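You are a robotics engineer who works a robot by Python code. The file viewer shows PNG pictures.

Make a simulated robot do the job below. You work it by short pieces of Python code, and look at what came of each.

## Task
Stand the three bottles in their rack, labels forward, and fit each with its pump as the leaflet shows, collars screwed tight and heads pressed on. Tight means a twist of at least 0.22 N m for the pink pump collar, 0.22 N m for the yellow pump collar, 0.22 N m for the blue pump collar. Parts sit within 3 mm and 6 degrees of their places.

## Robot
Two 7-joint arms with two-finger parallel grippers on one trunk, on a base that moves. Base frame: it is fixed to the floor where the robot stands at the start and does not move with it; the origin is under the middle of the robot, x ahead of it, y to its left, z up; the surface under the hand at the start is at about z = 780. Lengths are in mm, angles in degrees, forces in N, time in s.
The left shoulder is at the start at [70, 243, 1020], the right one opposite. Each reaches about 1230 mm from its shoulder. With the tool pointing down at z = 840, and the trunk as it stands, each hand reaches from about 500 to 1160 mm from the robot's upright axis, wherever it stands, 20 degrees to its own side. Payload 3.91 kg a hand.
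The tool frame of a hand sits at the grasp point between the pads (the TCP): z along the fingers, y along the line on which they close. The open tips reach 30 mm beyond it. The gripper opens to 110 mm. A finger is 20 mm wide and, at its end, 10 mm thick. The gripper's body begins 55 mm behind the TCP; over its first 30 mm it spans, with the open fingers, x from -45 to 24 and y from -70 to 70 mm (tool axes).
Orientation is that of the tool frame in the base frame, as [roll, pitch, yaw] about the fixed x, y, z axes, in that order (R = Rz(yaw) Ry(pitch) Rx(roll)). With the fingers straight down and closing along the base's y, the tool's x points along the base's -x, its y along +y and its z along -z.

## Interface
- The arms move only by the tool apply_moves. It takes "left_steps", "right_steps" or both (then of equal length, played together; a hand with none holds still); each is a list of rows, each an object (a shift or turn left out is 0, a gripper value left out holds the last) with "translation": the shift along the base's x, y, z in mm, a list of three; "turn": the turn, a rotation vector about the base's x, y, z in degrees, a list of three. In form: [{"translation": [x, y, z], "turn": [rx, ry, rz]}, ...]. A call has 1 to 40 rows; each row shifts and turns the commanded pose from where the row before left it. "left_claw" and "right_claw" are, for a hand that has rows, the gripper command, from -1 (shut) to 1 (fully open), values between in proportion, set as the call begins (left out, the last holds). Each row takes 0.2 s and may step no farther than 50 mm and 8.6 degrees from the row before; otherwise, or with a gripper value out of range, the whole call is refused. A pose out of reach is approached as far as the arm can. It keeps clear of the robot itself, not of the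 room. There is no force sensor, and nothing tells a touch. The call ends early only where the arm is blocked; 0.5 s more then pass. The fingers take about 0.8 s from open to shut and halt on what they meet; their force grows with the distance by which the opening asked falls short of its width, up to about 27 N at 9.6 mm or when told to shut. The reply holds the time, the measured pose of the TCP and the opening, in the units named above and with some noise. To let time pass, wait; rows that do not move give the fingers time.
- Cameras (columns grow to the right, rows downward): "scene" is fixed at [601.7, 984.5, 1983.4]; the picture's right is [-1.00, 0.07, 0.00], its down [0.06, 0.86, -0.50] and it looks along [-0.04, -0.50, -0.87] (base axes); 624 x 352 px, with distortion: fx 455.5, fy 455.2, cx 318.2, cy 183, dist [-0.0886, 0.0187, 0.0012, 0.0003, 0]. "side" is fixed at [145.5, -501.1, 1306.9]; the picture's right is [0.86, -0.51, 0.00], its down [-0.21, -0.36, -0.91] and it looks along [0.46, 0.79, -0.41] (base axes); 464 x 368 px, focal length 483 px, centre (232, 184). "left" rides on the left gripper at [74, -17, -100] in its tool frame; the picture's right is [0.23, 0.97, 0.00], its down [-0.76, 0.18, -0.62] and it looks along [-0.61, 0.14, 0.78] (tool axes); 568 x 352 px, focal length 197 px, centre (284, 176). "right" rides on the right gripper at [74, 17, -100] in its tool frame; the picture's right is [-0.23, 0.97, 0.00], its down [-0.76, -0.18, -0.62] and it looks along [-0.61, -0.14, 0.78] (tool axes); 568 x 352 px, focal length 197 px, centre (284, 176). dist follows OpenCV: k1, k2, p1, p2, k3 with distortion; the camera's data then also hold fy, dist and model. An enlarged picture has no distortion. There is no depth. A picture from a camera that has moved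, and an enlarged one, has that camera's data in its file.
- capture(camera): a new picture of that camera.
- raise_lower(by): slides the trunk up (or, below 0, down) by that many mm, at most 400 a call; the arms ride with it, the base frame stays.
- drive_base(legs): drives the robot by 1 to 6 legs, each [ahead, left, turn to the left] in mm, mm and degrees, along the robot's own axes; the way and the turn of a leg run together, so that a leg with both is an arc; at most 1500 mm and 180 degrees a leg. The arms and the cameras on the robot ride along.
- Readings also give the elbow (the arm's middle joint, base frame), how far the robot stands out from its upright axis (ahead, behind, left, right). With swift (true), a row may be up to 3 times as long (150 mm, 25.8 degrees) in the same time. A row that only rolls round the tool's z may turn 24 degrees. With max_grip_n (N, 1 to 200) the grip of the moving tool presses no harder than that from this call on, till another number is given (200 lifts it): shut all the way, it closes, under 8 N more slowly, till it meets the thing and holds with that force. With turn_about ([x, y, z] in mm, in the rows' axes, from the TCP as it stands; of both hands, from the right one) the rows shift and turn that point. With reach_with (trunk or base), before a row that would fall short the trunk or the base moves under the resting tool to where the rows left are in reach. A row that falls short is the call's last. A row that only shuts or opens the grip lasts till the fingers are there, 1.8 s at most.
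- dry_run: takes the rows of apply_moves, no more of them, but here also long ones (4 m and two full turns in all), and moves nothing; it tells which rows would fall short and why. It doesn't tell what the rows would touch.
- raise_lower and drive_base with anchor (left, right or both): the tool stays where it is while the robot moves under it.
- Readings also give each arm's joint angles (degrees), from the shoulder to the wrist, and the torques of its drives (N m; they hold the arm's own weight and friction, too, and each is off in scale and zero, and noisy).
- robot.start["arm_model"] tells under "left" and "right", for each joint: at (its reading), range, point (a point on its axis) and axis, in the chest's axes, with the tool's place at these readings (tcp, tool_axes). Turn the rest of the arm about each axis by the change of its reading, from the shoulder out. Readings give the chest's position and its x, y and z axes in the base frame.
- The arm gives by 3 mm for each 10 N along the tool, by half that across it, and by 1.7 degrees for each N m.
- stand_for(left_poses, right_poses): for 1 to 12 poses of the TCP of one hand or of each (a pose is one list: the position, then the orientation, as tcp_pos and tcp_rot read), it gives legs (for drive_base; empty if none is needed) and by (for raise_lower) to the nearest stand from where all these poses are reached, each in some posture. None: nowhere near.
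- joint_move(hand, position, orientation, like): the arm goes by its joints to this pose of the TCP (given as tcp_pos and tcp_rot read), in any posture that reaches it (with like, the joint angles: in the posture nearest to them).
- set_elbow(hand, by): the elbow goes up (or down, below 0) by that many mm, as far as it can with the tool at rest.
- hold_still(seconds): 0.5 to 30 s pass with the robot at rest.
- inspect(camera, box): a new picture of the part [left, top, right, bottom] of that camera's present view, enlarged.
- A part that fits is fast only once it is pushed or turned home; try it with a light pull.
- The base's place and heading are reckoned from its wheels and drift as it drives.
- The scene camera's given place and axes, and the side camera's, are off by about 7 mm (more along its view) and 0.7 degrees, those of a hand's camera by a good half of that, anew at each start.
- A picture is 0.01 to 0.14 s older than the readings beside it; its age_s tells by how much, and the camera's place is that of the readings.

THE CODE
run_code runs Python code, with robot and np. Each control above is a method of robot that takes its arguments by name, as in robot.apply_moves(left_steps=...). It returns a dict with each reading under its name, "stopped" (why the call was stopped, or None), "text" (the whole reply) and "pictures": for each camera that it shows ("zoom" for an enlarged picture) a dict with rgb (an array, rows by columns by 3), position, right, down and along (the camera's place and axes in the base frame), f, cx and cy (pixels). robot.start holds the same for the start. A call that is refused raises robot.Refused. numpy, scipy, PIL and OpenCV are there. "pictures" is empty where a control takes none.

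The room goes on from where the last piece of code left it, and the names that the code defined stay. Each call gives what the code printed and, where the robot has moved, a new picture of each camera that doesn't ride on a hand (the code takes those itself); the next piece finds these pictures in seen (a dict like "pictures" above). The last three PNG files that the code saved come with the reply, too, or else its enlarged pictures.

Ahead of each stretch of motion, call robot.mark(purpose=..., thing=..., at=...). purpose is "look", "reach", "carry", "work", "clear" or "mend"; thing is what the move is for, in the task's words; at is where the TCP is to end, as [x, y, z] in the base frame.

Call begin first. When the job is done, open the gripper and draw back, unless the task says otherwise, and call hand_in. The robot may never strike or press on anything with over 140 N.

Request:
begin()

```text
The code runs in /workdir/runs/start0.
t: 0.0
left_tcp_pos: [428.3, 532.8, 1049.5]
left_tcp_rot: [-179.8, -0.1, 179.9]
left_opening: 109.8
left_joint angles: [-63.6, 84.6, 96.1, 130.4, 110.1, -115.6, 39.4]
left_joint torques: [10.94, 16.57, 13.6, -4.17, -0.02, 0.02, 0.02]
left_elbow: [55.8, 786.8, 1016.9]
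right_tcp_pos: [739.0, 26.4, 1065.7]
right_tcp_rot: [-179.9, 0.1, -180.0]
right_opening: 110.2
right_joint angles: [92.9, 21.9, -67.3, 96.1, -84.8, 113.1, -104.2]
right_joint torques: [54.44, -0.12, 16.37, -0.94, -1.04, -0.21, 0.33]
right_elbow: [582.1, -413.2, 1060.8]
trunk travel left (down, up): [-465.0, 475.0]
robot x, y, heading: [1.7, 2.4, -0.3]
stands out: [795.0, 270.0, 871.0, 498.0]
chest position: [8.4, 3.8, 1019.6]
chest axes: [[1.0, 0.0, -0.0074], [0.0, 1.0, -0.0037], [0.0074, 0.0037, 1.0]]
at 0 s; pictures: scene, side
```

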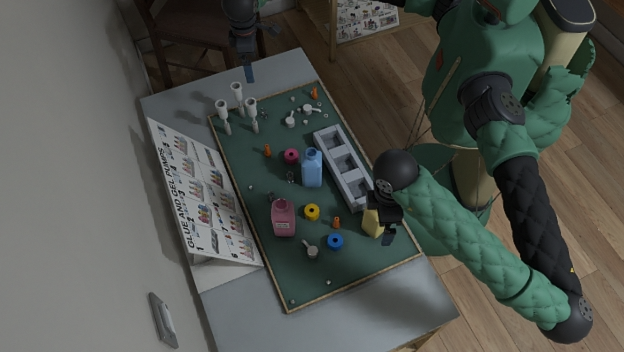

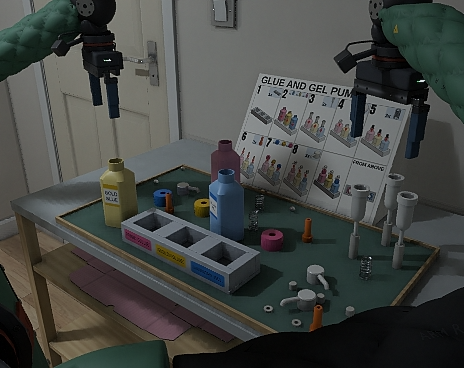

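```python
from PIL import Image
import cv2, json
print(robot.start.keys())
print(json.dumps(robot.start['arm_model'],default=str))
def save(p,name,scale=1):
    im=Image.fromarray(np.asarray(p['rgb']).astype(np.uint8))
    if scale!=1: im=im.resize((int(im.width*scale),int(im.height*scale)),Image.LANCZOS)
    im.save(name)
r=robot.inspect(camera='side',box=[230,65,420,230])
p=r['pictures']['zoom']; print(p['rgb'].shape,{k:v for k,v in p.items() if k!='rgb'})
save(p,'a.png')
r=robot.inspect(camera='scene',box=[135,105,275,285])
save(r['pictures']['zoom'],'b.png')
r=robot.capture(camera='right'); save(r['pictures']['right'],'c.png',2)
```

```text
dict_keys(['stopped', 'text', 't', 'left_tcp_pos', 'left_tcp_rot', 'left_opening', 'left_joint angles', 'left_joint torques', 'left_elbow', 'right_tcp_pos', 'right_tcp_rot', 'right_opening', 'right_joint angles', 'right_joint torques', 'right_elbow', 'trunk travel left (down, up)', 'robot x, y, heading', 'stands out', 'chest position', 'chest axes', 'pictures', 'arm_model'])
{"left": {"at": [-63.57, 84.62, 96.06, 130.42, 110.08, -115.57, 39.43], "range": [[-66.0, 170.0], [-23.0, 147.0], [-147.0, 147.0], [2.0, 144.0], [-164.0, 164.0], [-115.0, 115.0], [-172.0, 172.0]], "point": [[62.4, 152.1, 1.8], [62.4, 238.7, 2.1], [48.8, 400.2, -4.2], [48.1, 780.6, 1.3], [176.2, 718.9, 83.1], [410.5, 523.3, 231.6], [411.3, 523.7, 176.6]], "axis": [[0.0, -1.0, -0.0037], [0.4518, 0.0033, -0.8921], [0.0837, -0.9957, 0.0387], [0.543, 0.013, -0.8397], [-0.6904, 0.5761, -0.4375], [-0.6354, -0.7721, -0.0139], [-0.014, -0.0065, 0.9999]], "slides": [false, false, false, false, false, false, false], "tcp": [413.2, 524.6, 41.7], "tool_axes": [[-0.9999, 0.0005, -0.014], [0.0004, 1.0, 0.0065], [0.014, 0.0065, -0.9999]]}, "right": {"at": [92.89, 21.95, -67.26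, 96.15, -84.76, 113.1, -104.23], "range": [[-66.0, 170.0], [-23.0, 147.0], [-147.0, 147.0], [2.0, 144.0], [-164.0, 164.0], [-115.0, 115.0], [-172.0, 172.0]], "point": [[62.4, -159.7, 0.6], [62.4, -246.3, 0.3], [212.6, -307.0, 8.8], [575.1, -416.8, 43.7], [645.8, -285.2, 111.3], [720.7, 16.6, 247.5], [721.5, 17.0, 192.5]], "axis": [[0.0, -1.0, -0.0037], [0.0578, 0.0037, -0.9983], [0.926, -0.3739, 0.0522], [-0.1975, -0.362, 0.911], [0.2207, 0.8891, 0.4011], [-0.9692, 0.246, -0.0121], [0.0141, 0.0063, -0.9999]], "slides": [false, false, false, false, false, false, false], "tcp": [723.4, 17.8, 57.5], "tool_axes": [[-0.9999, 0.0002, -0.0141], [0.0001, 1.0, 0.0063], [0.0141, 0.0063, -0.9999]]}}
(368, 464, 3) {'position': array([ 145.5, -501.1, 1306.9]), 'right': array([ 0.8624, -0.5062,  0.    ]), 'down': array([-0.2087, -0.3555, -0.9111]), 'along': array([ 0.4612,  0.7857, -0.4122]), 'f': 1078.1, 'cx': 24.6, 'cy': 265.4, 'age_s': 0.1}
at 0 s; pictures: a.png, b.png, c.png
```

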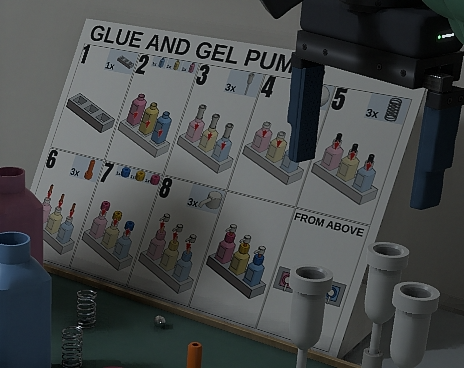

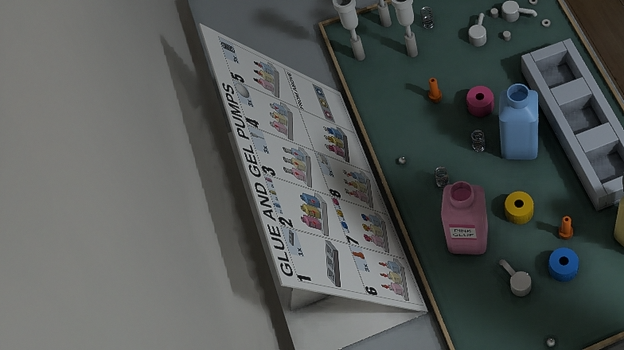

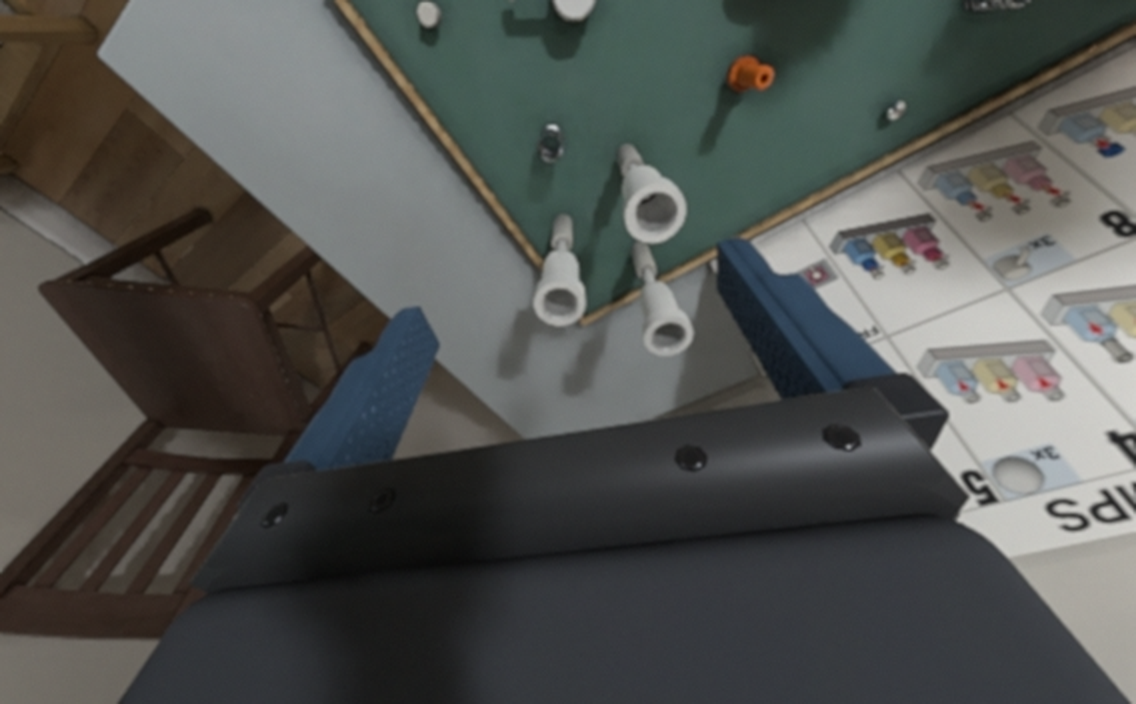

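```python
def zoom(cam,box):
    return robot.inspect(camera=cam,box=box)['pictures']['zoom']
def bright(a,g=1.0):
    a=np.asarray(a).astype(float); m=np.percentile(a,99.5)
    return np.clip((a/m)**g*255,0,255).astype(np.uint8)
def mosaic(ims,cols,name,scale=1,g=0.8):
    ims=[bright(i['rgb'] if isinstance(i,dict) else i,g) for i in ims]
    h=max(i.shape[0] for i in ims); w=max(i.shape[1] for i in ims)
    rows=(len(ims)+cols-1)//cols
    M=np.zeros((rows*h,cols*w,3),np.uint8)
    for k,i in enumerate(ims):
        M[k//cols*h:k//cols*h+i.shape[0],k%cols*w:k%cols*w+i.shape[1]]=i
    im=Image.fromarray(M)
    if scale!=1: im=im.resize((int(im.width*scale),int(im.height*scale)),Image.LANCZOS)
    im.save(name)
zs=[zoom('side',b) for b in ([245,80,322,141],[295,85,372,146],[335,92,412,153],[232,125,309,186],[280,132,357,193],[320,145,397,206])]
mosaic(zs,3,'a.png',1.3)
zs=[zoom('scene',b) for b in ([140,112,244,171],[150,155,254,214],[165,205,269,264],[175,130,279,189])]
mosaic(zs,2,'b.png',1.3)
r=robot.capture(camera='left'); save(r['pictures']['left'],'c.png',2)
```

```text
at 0 s; pictures: a.png, b.png, c.png
```

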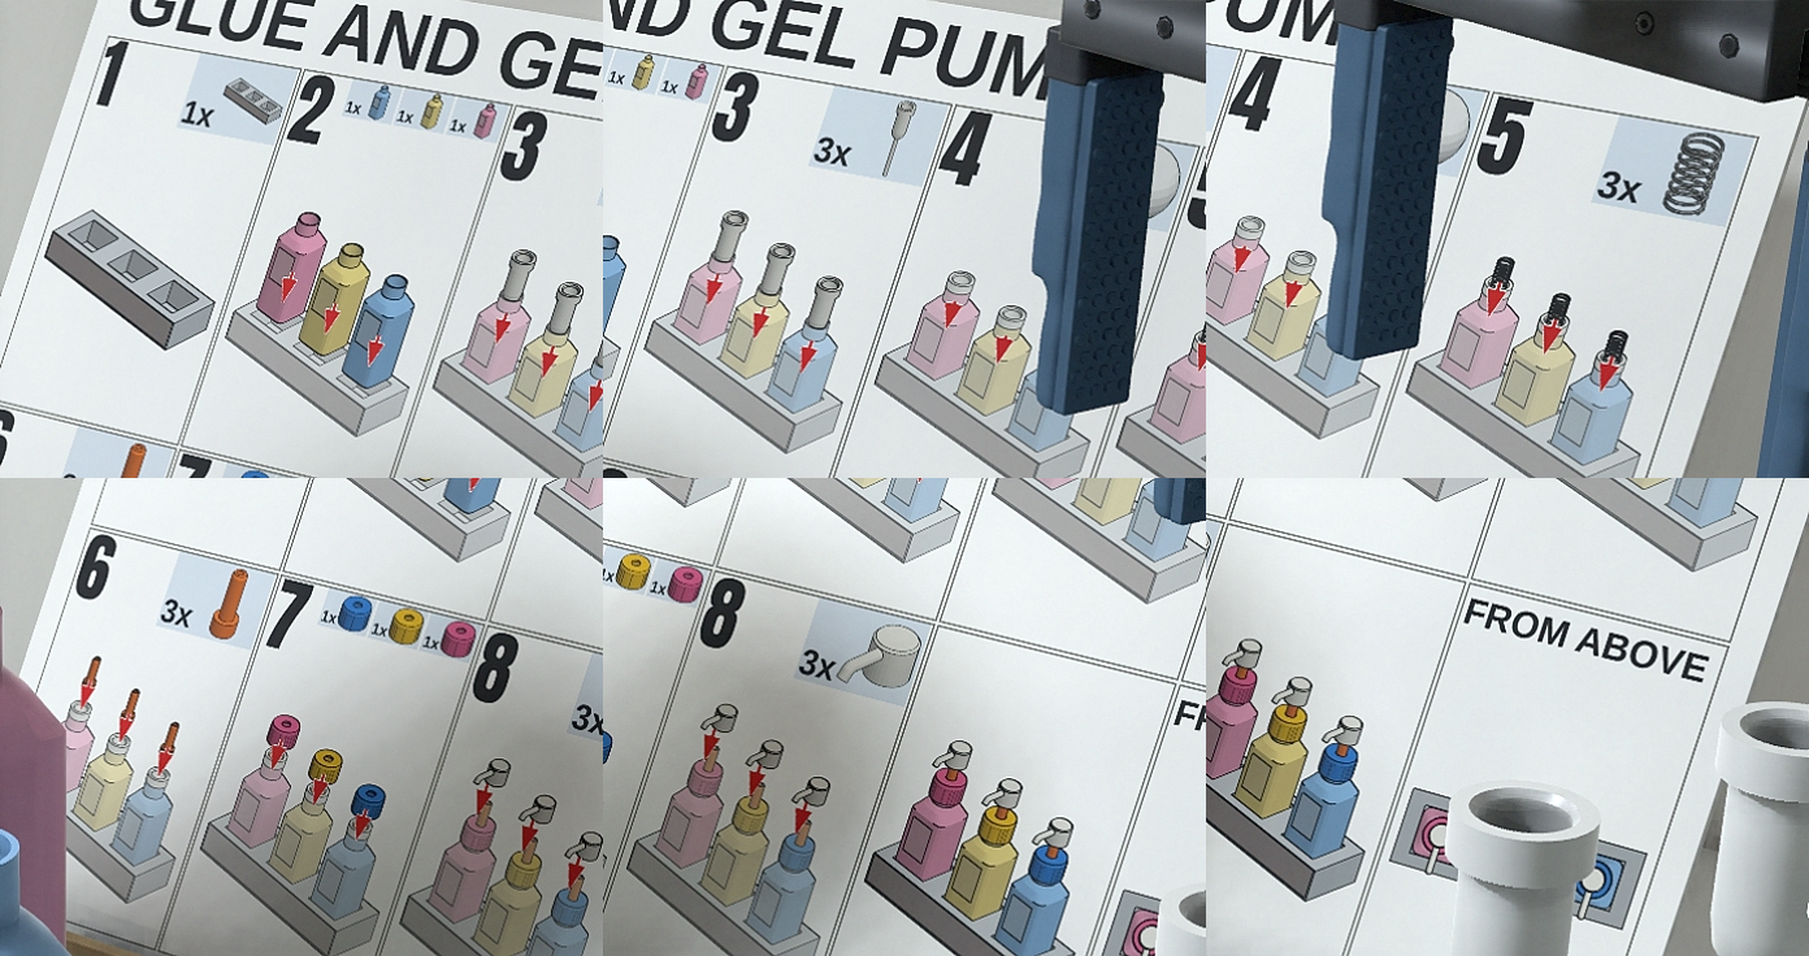

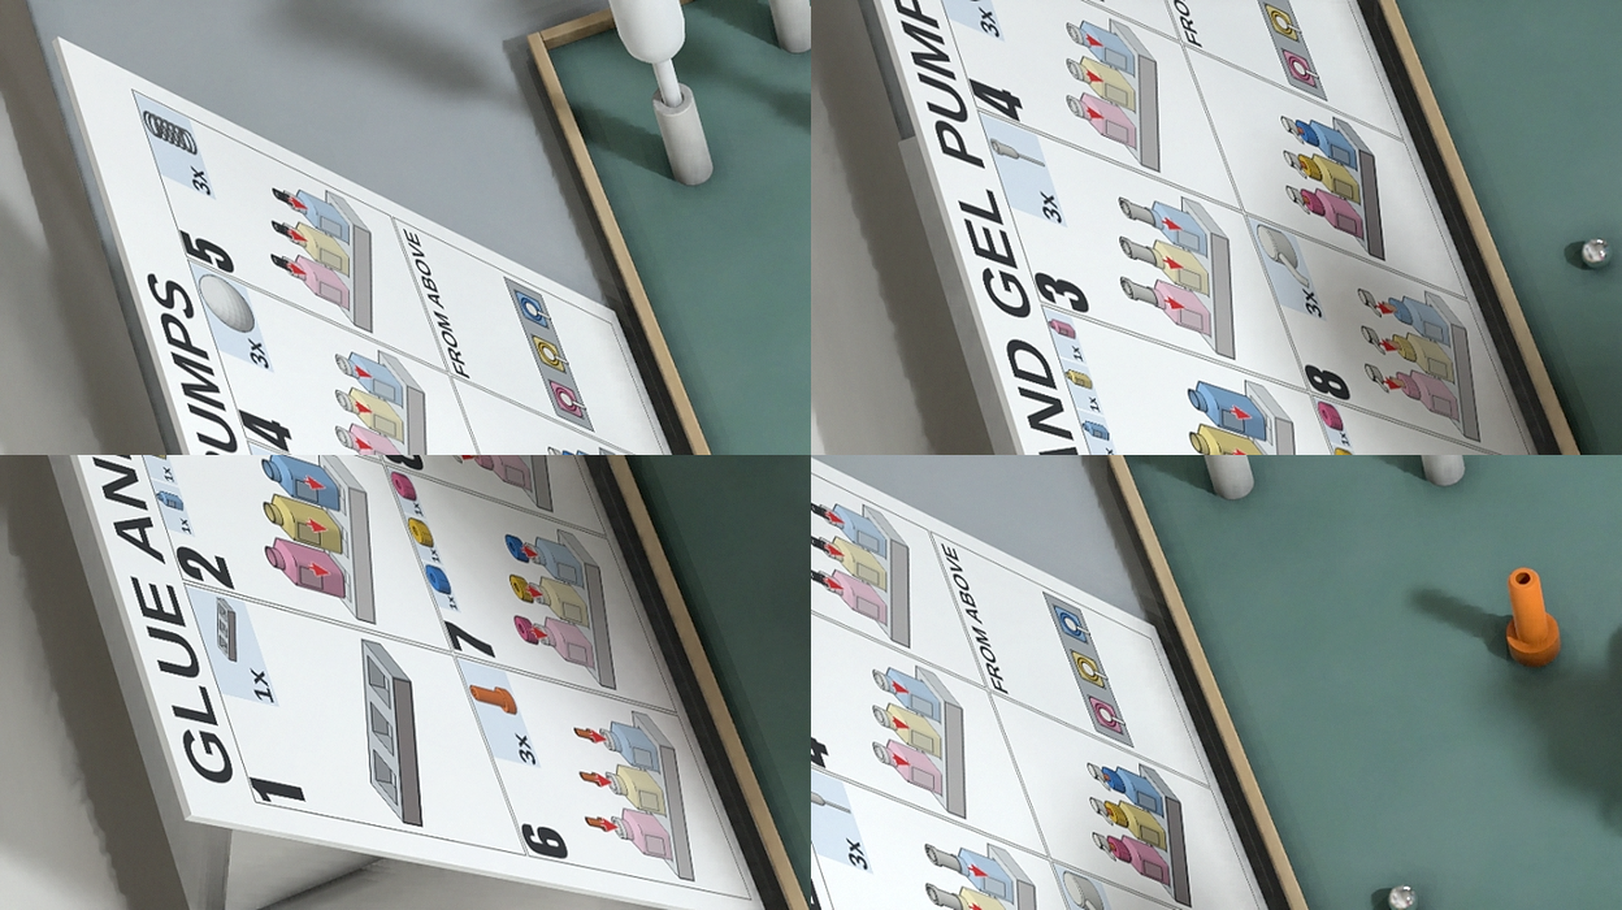

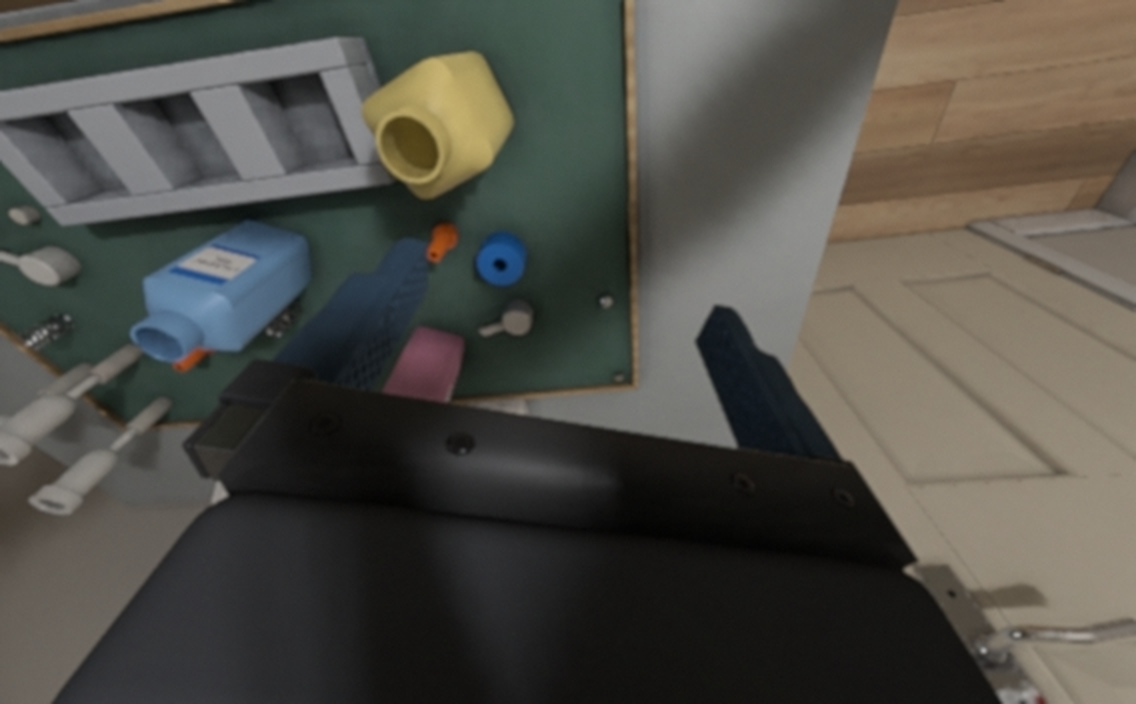

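```python
Z={}
boxes={'s1':[200,70,304,129],'s2':[255,72,359,131],'s3':[240,130,344,189],'s4':[290,118,394,177],'s5':[245,180,349,239],'s6':[315,165,419,224],'s7':[275,215,379,274],'s8':[270,260,374,319],'s9':[335,205,439,264]}
for k,b in boxes.items(): Z[k]=zoom('scene',b)
mosaic([Z[k] for k in ['s1','s2','s3','s4']],2,'a.png',1.5)
mosaic([Z[k] for k in ['s5','s6','s7','s8']],2,'b.png',1.5)
boxes={'d1':[85,145,185,225],'d2':[140,165,240,245],'d3':[195,130,295,210],'d4':[235,185,335,265],'d5':[260,255,360,335],'d6':[335,170,435,285]}
for k,b in boxes.items(): Z[k]=zoom('side',b)
mosaic([Z[k] for k in ['d1','d2','d3','d4','d5','d6']],3,'c.png',1.35)
```

```text
at 0 s; pictures: a.png, b.png, c.png
```

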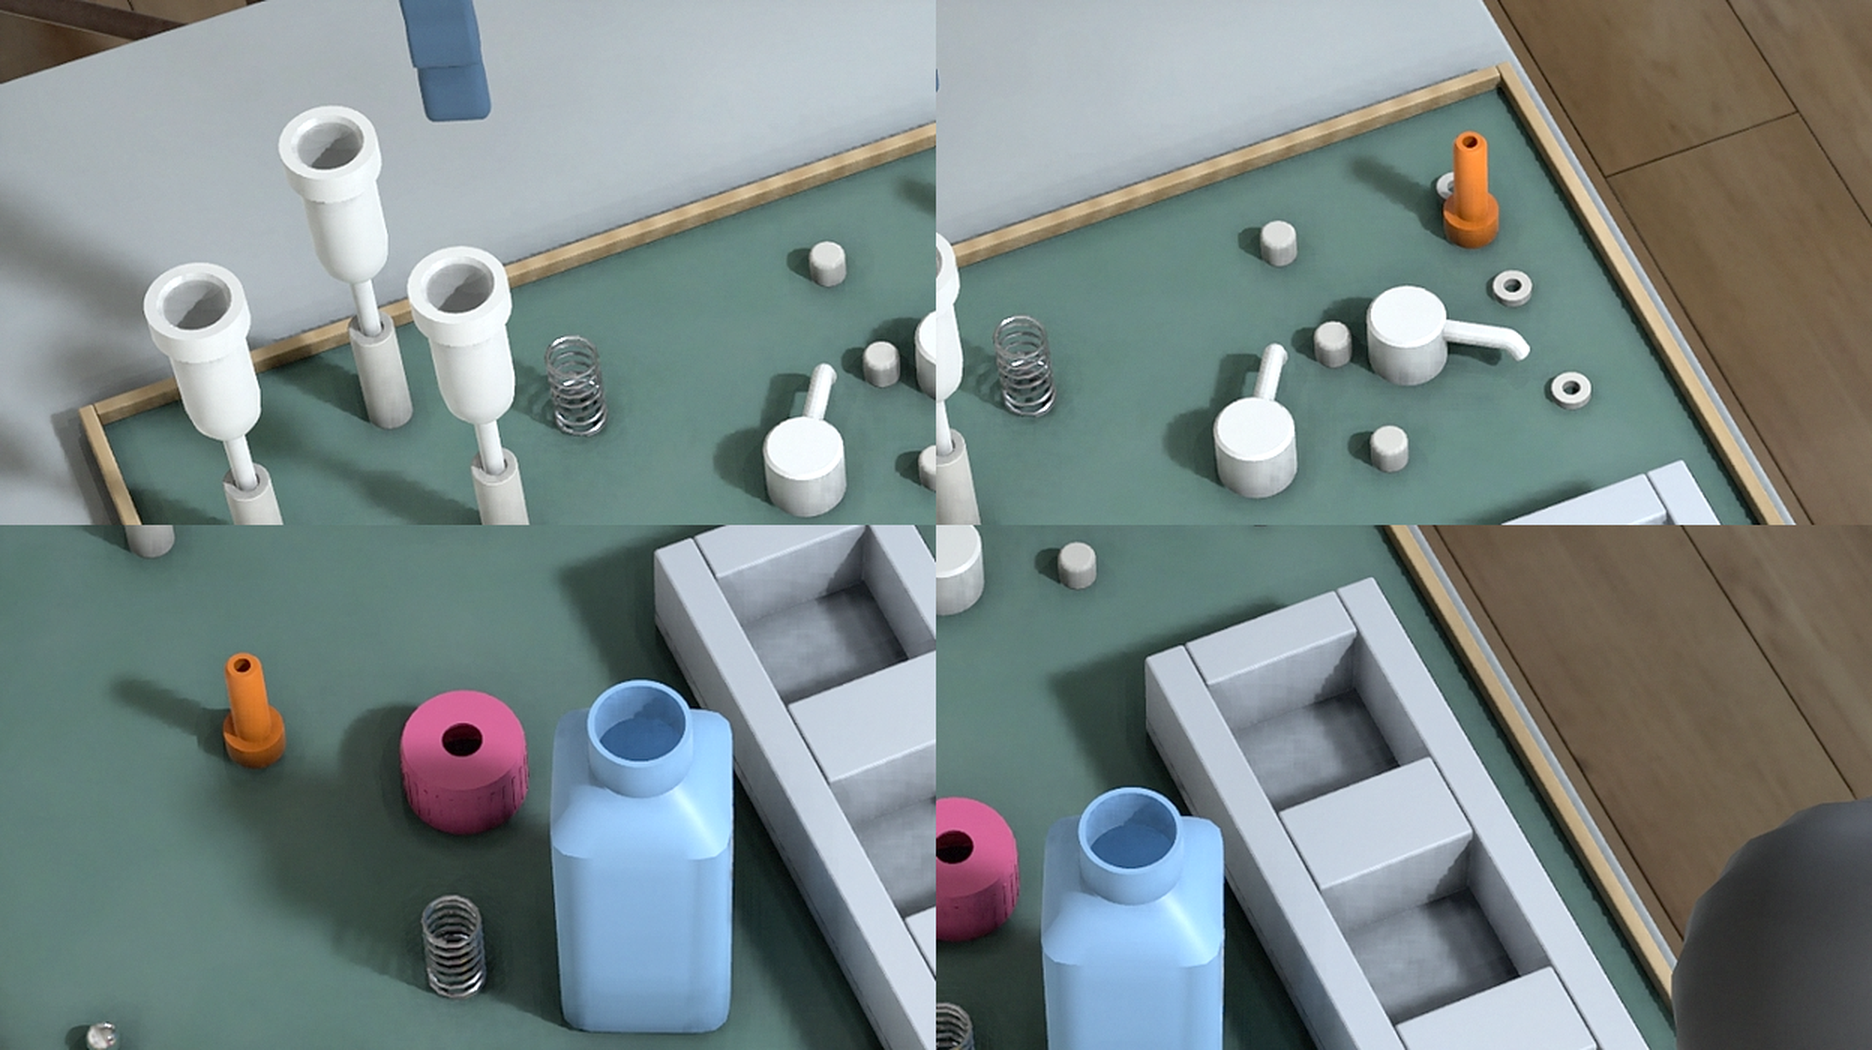

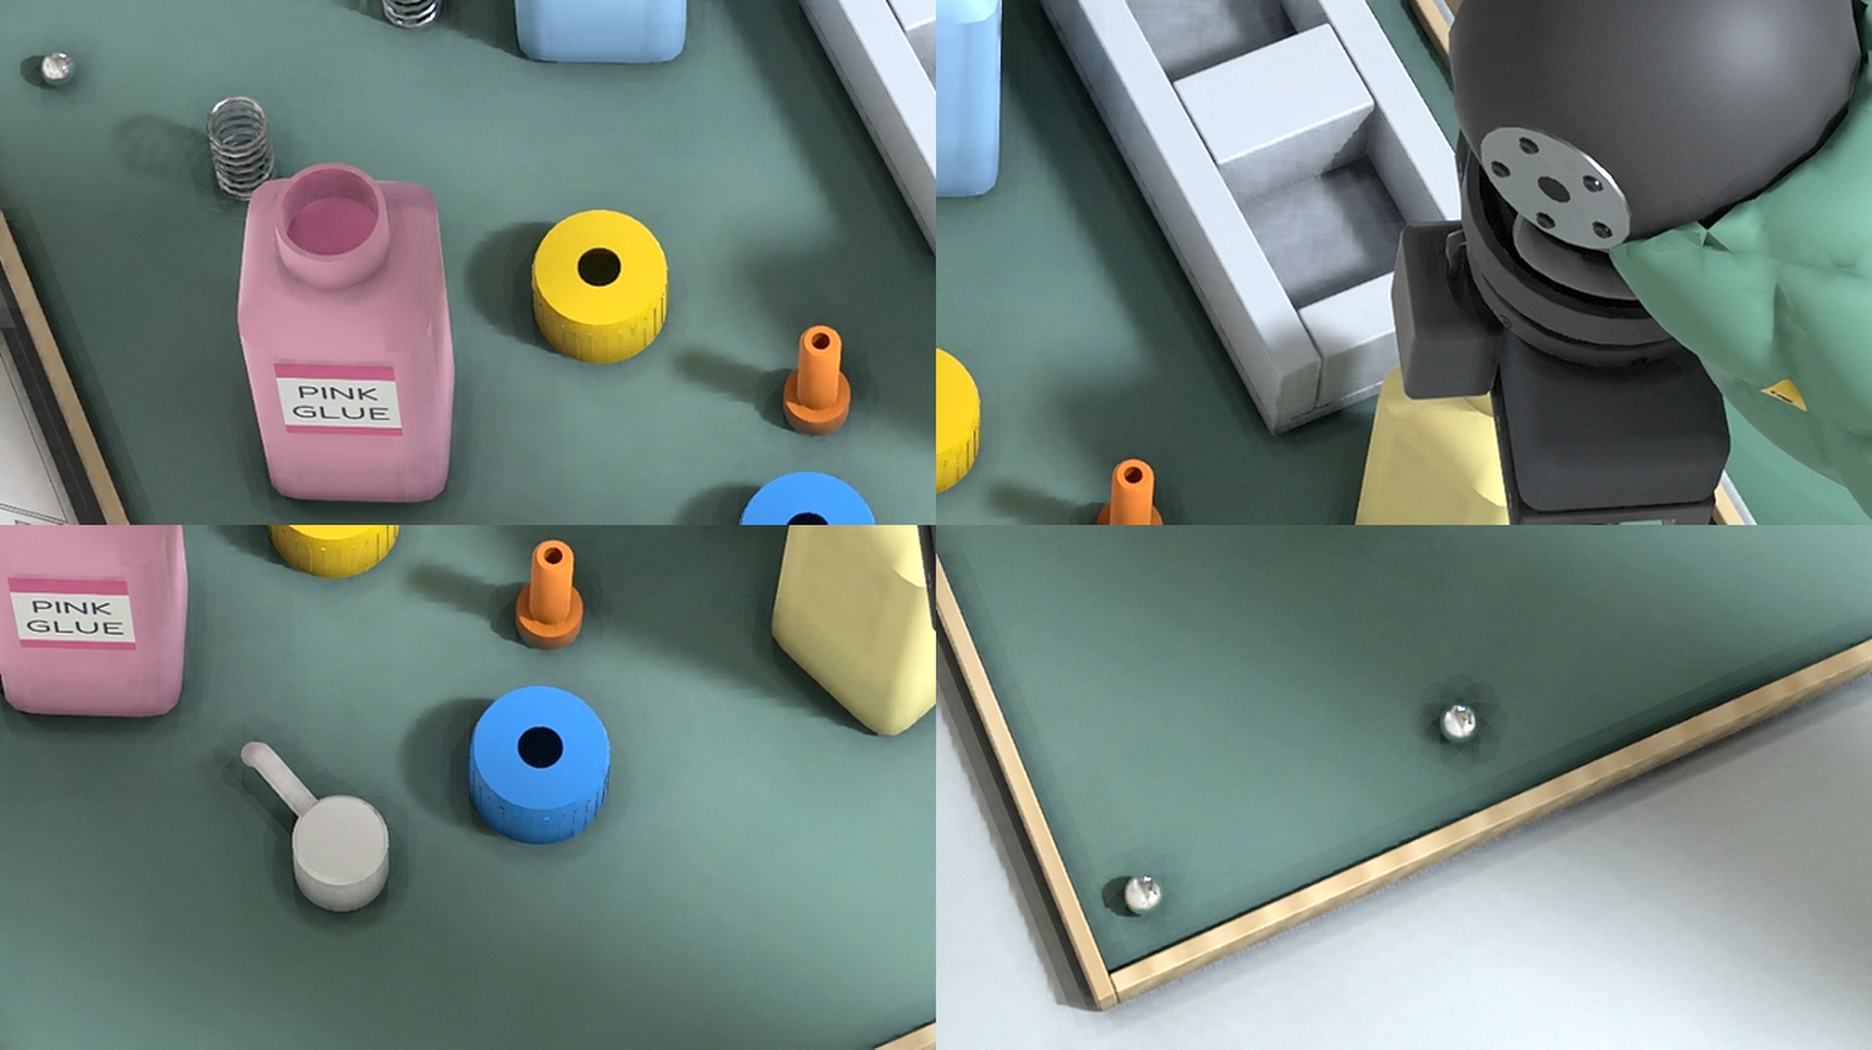

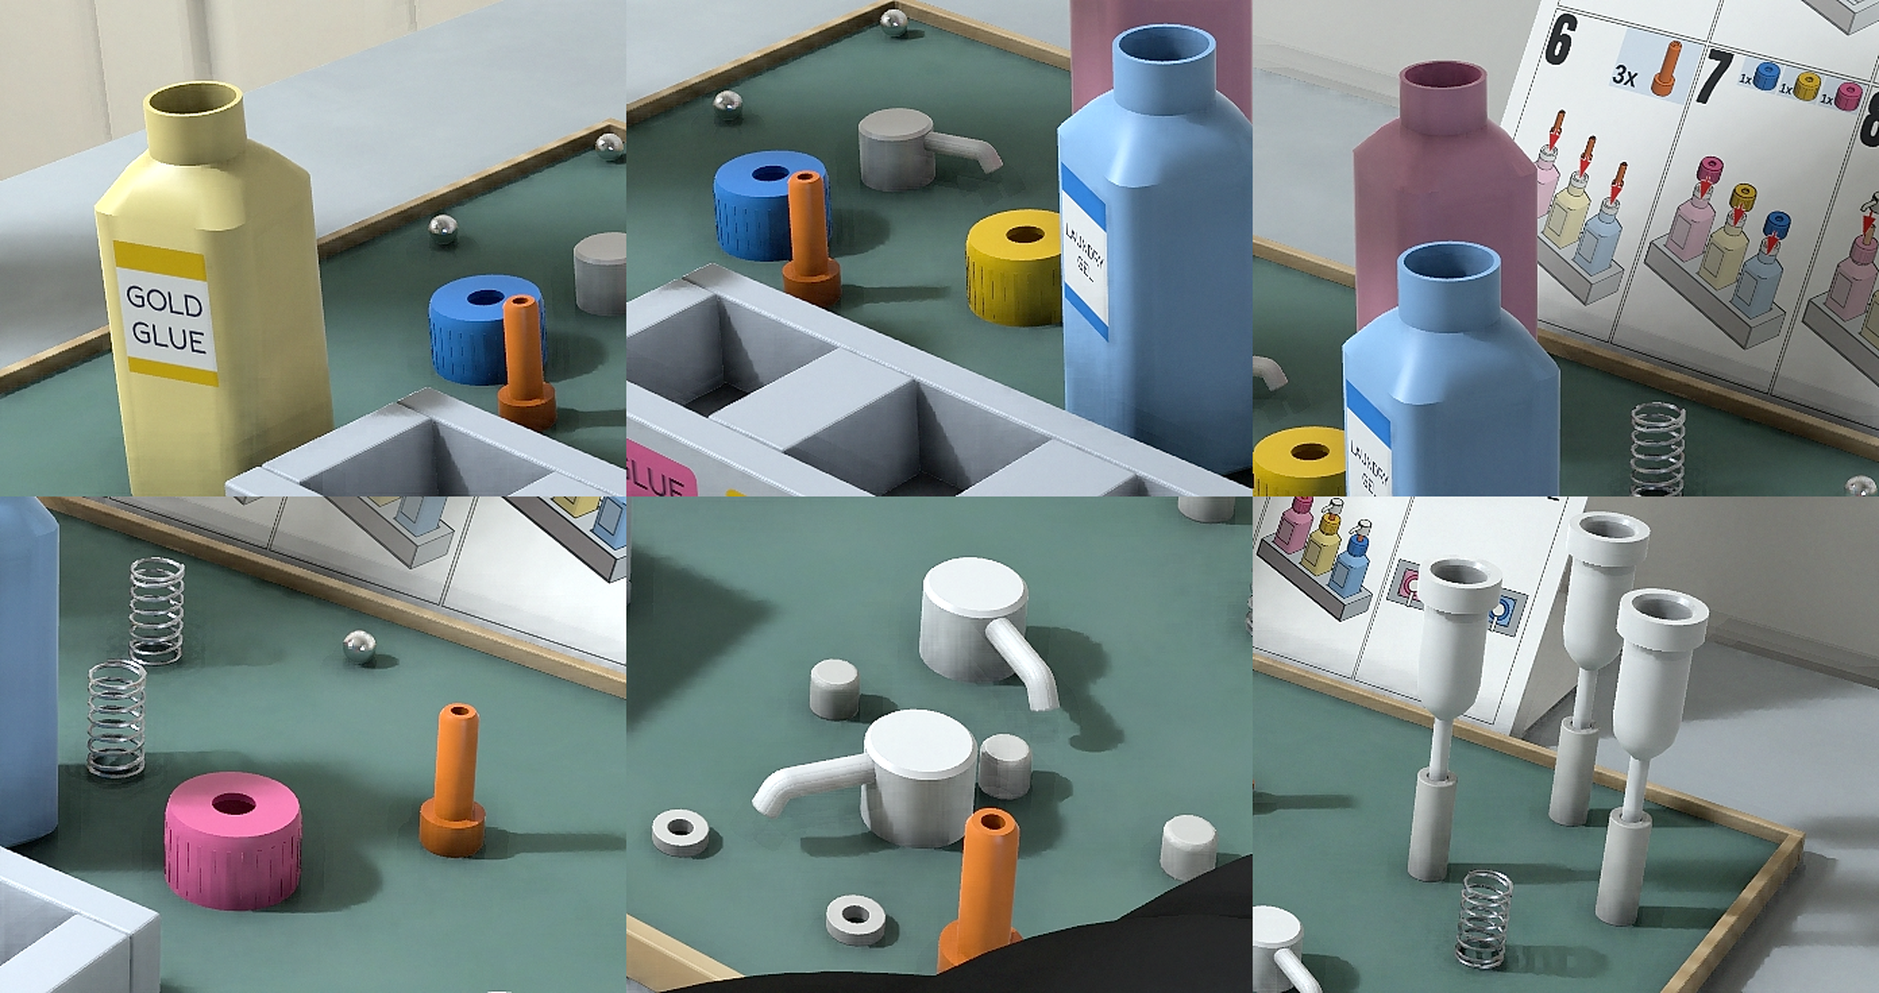

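```python
from scipy.spatial.transform import Rotation as Rot
from scipy.optimize import least_squares
np.set_printoptions(precision=1,suppress=True,linewidth=160)
for k in Z: print(k,Z[k]['rgb'].shape,Z[k]['f'],Z[k]['cx'],Z[k]['cy'],np.round(Z[k]['along'],4).tolist())
def ray(p,u,v):
    d=np.array(p['along'])+np.array(p['right'])*(u-p['cx'])/p['f']+np.array(p['down'])*(v-p['cy'])/p['f']
    return np.array(p['position'],float),d/np.linalg.norm(d)
def onz(p,u,v,z):
    o,d=ray(p,u,v); return o+d*(z-o[2])/d[2]
def tri(rays):
    A=np.zeros((3,3));b=np.zeros(3)
    for o,d in rays:
        M=np.eye(3)-np.outer(d,d);A+=M;b+=M@o
    x=np.linalg.solve(A,b)
    return x,[float(np.linalg.norm(np.cross(x-o,d))) for o,d in rays]
def mp(keys,cols,scale,X,Y):
    h=max(Z[k]['rgb'].shape[0] for k in keys); w=max(Z[k]['rgb'].shape[1] for k in keys)
    x=X/scale;y=Y/scale;c=int(x//w);r=int(y//h)
    return (keys[r*cols+c],x-c*w,y-r*h)
A_=lambda X,Y:mp(['s1','s2','s3','s4'],2,1.5,X,Y)
B_=lambda X,Y:mp(['s5','s6','s7','s8'],2,1.5,X,Y)
C_=lambda X,Y:mp(['d1','d2','d3','d4','d5','d6'],3,1.35,X,Y)
obs={'blueN':[A_(640,721),C_(1164,44)],'pinkN':[B_(332,208),C_(1443,76)],
'pinkC':[A_(462,739),C_(233,803)],'yelC':[B_(599,266),C_(1026,234)],'bluC':[B_(540,747),C_(485,297)],
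'pisA':[A_(243,665),C_(459,711)],'pisB':[B_(821,341),C_(519,300)],'pisC':[A_(1470,142),C_(993,822)],
'ball1':[B_(58,68),C_(359,647)],'ball2':[B_(1458,722),C_(728,105)],'ball3':[B_(1143,893),C_(894,23)],
'headA':[A_(1254,428),C_(975,585)],'headB':[A_(1407,316),C_(921,739)],'headC':[B_(341,837),C_(896,125)],
'bodyA':[A_(459,284),C_(1465,573)],'bodyB':[A_(195,301),C_(1609,526)],'bodyC':[A_(329,143),C_(1664,606)],
'sprA':[A_(572,356),C_(1488,882)],'sprB':[A_(452,918),C_(118,672)],'sprC':[B_(237,120),C_(157,569)],
'wash1':[A_(1571,387),C_(680,827)],'wash2':[A_(1512,285),C_(856,913)],
'peg1':[A_(1389,440),C_(834,673)],'peg2':[A_(1332,336),C_(1005,748)],'peg3':[A_(1278,235),C_(1189,830)]}
for k,v in obs.items():
    x,e=tri([ray(Z[a],u,w) for a,u,w in v]); print(k,x,np.round(e,1))
```

```text
s1 (350, 624, 3) 2642.0 700.3 664.2 [-0.0368, -0.4965, -0.8673]
s2 (350, 624, 3) 2665.5 378.0 655.0 [-0.0368, -0.4965, -0.8673]
s3 (350, 624, 3) 2689.5 467.3 314.4 [-0.0368, -0.4965, -0.8673]
s4 (350, 624, 3) 2689.5 170.6 385.8 [-0.0368, -0.4965, -0.8673]
s5 (350, 624, 3) 2693.5 437.8 17.8 [-0.0368, -0.4965, -0.8673]
s6 (350, 624, 3) 2689.5 22.3 107.0 [-0.0368, -0.4965, -0.8673]
s7 (350, 624, 3) 2685.4 259.8 -188.8 [-0.0368, -0.4965, -0.8673]
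s8 (350, 624, 3) 2657.7 289.6 -450.4 [-0.0368, -0.4965, -0.8673]
s9 (350, 624, 3) 2677.5 -95.5 -129.8 [-0.0368, -0.4965, -0.8673]
d1 (368, 464, 3) 2223.6 678.2 179.4 [0.4612, 0.7857, -0.4122]
d2 (368, 464, 3) 2223.6 425.2 87.4 [0.4612, 0.7857, -0.4122]
d3 (368, 464, 3) 2223.6 172.2 248.4 [0.4612, 0.7857, -0.4122]
d4 (368, 464, 3) 2223.6 -11.8 -4.6 [0.4612, 0.7857, -0.4122]
d5 (368, 464, 3) 2223.6 -126.8 -326.6 [0.4612, 0.7857, -0.4122]
d6 (368, 464, 3) 1546.9 -257.6 44.8 [0.4612, 0.7857, -0.4122]
blueN [576.9 274.8 928.8] [9.4 9.4]
pinkN [664.2 430.4 928.9] [8.6 8.6]
pinkC [636.6 195.2 807.4] [10.7 10.7]
yelC [585.7 394.8 807.1] [9.4 9.4]
bluC [526.2 493.9 806.8] [8.5 8.5]
pisA [710.3 173.3 830.6] [11. 11.]
pisB [517.6 438.7 830.1] [8.6 8.6]
pisC [548.2 -51.9 829.2] [12.4 12.4]
ball1 [763.8 294.1 786.9] [10.3 10.3]
ball2 [554.3 607.  785.8] [7.9 7.9]
ball3 [653.2 652.2 786.1] [7.8 7.8]
headA [635.9  58.  803.3] [11.9 11.9]
headB [576.6   9.3 803.2] [12.4 12.4]
headC [590.6 517.2 802.8] [8.7 8.7]
bodyA [747.3  76.6 930.6] [12. 12.]
bodyB [836.2  78.3 931.9] [11.4 11.4]
bodyC [792.1   9.4 931.6] [11.9 11.9]
sprA [720.2  18.7 818. ] [12.4 12.4]
sprB [642.9 274.7 818. ] [10.6 10.6]
sprC [700.9 336.6 817.6] [9.8 9.8]
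wash1 [516.   33.  782.9] [11.7 11.7]
wash2 [534.8 -18.9 783.1] [12.3 12.3]
peg1 [586.2  58.4 790.8] [11.7 11.7]
peg2 [605.    6.6 790.9] [12.2 12.2]
peg3 [623.3 -45.3 791.1] [12.7 12.7]
at 0 s; pictures: none, as the robot has not moved
```

```python
def zoomr(cam,box,key):
    r=robot.inspect(camera=cam,box=box); p=r['pictures']['zoom']; p['cam']=cam
    p['st']={k:r[k] for k in r if k not in('pictures','text')}
    Z[key]=p; return p
for k in Z: Z[k]['cam']='scene' if k[0]=='s' else 'side'
zoomr('left',[0,90,170,195],'l1');zoomr('left',[170,40,340,145],'l2');zoomr('left',[190,100,360,205],'l3');zoomr('left',[0,160,170,265],'l4')
mosaic([Z[k] for k in ['l1','l2','l3','l4']],2,'a.png',1.6)
zoomr('right',[200,0,370,105],'r1');zoomr('right',[230,80,400,185],'r2');zoomr('right',[350,0,520,105],'r3');zoomr('right',[130,130,300,235],'r4')
mosaic([Z[k] for k in ['r1','r2','r3','r4']],2,'b.png',1.6)
zoomr('scene',[200,35,304,94],'sf1');zoomr('scene',[335,200,439,259],'sf2');zoomr('side',[65,65,145,128],'df1');zoomr('side',[340,85,440,165],'df2')
mosaic([Z[k] for k in ['sf1','sf2','df1','df2']],2,'c.png',1.5)
print(Z['l1']['st']); print({k:v for k,v in Z['l1'].items() if k not in('rgb','st')}, Z['l1']['rgb'].shape)
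```

```text
{'stopped': None, '3.34 times; it has an f, cx and cy of its own': ''}
{'position': array([ 354.9,  514.8, 1149.4]), 'right': array([-0.2,  1. ,  0. ]), 'down': array([0.8, 0.2, 0.6]), 'along': array([ 0.6,  0.1, -0.8]), 'f': 657.3, 'cx': 948.9, 'cy': 287.9, 'age_s': 0.1, 'cam': 'left'} (352, 568, 3)
at 0 s; pictures: a.png, b.png, c.png
```

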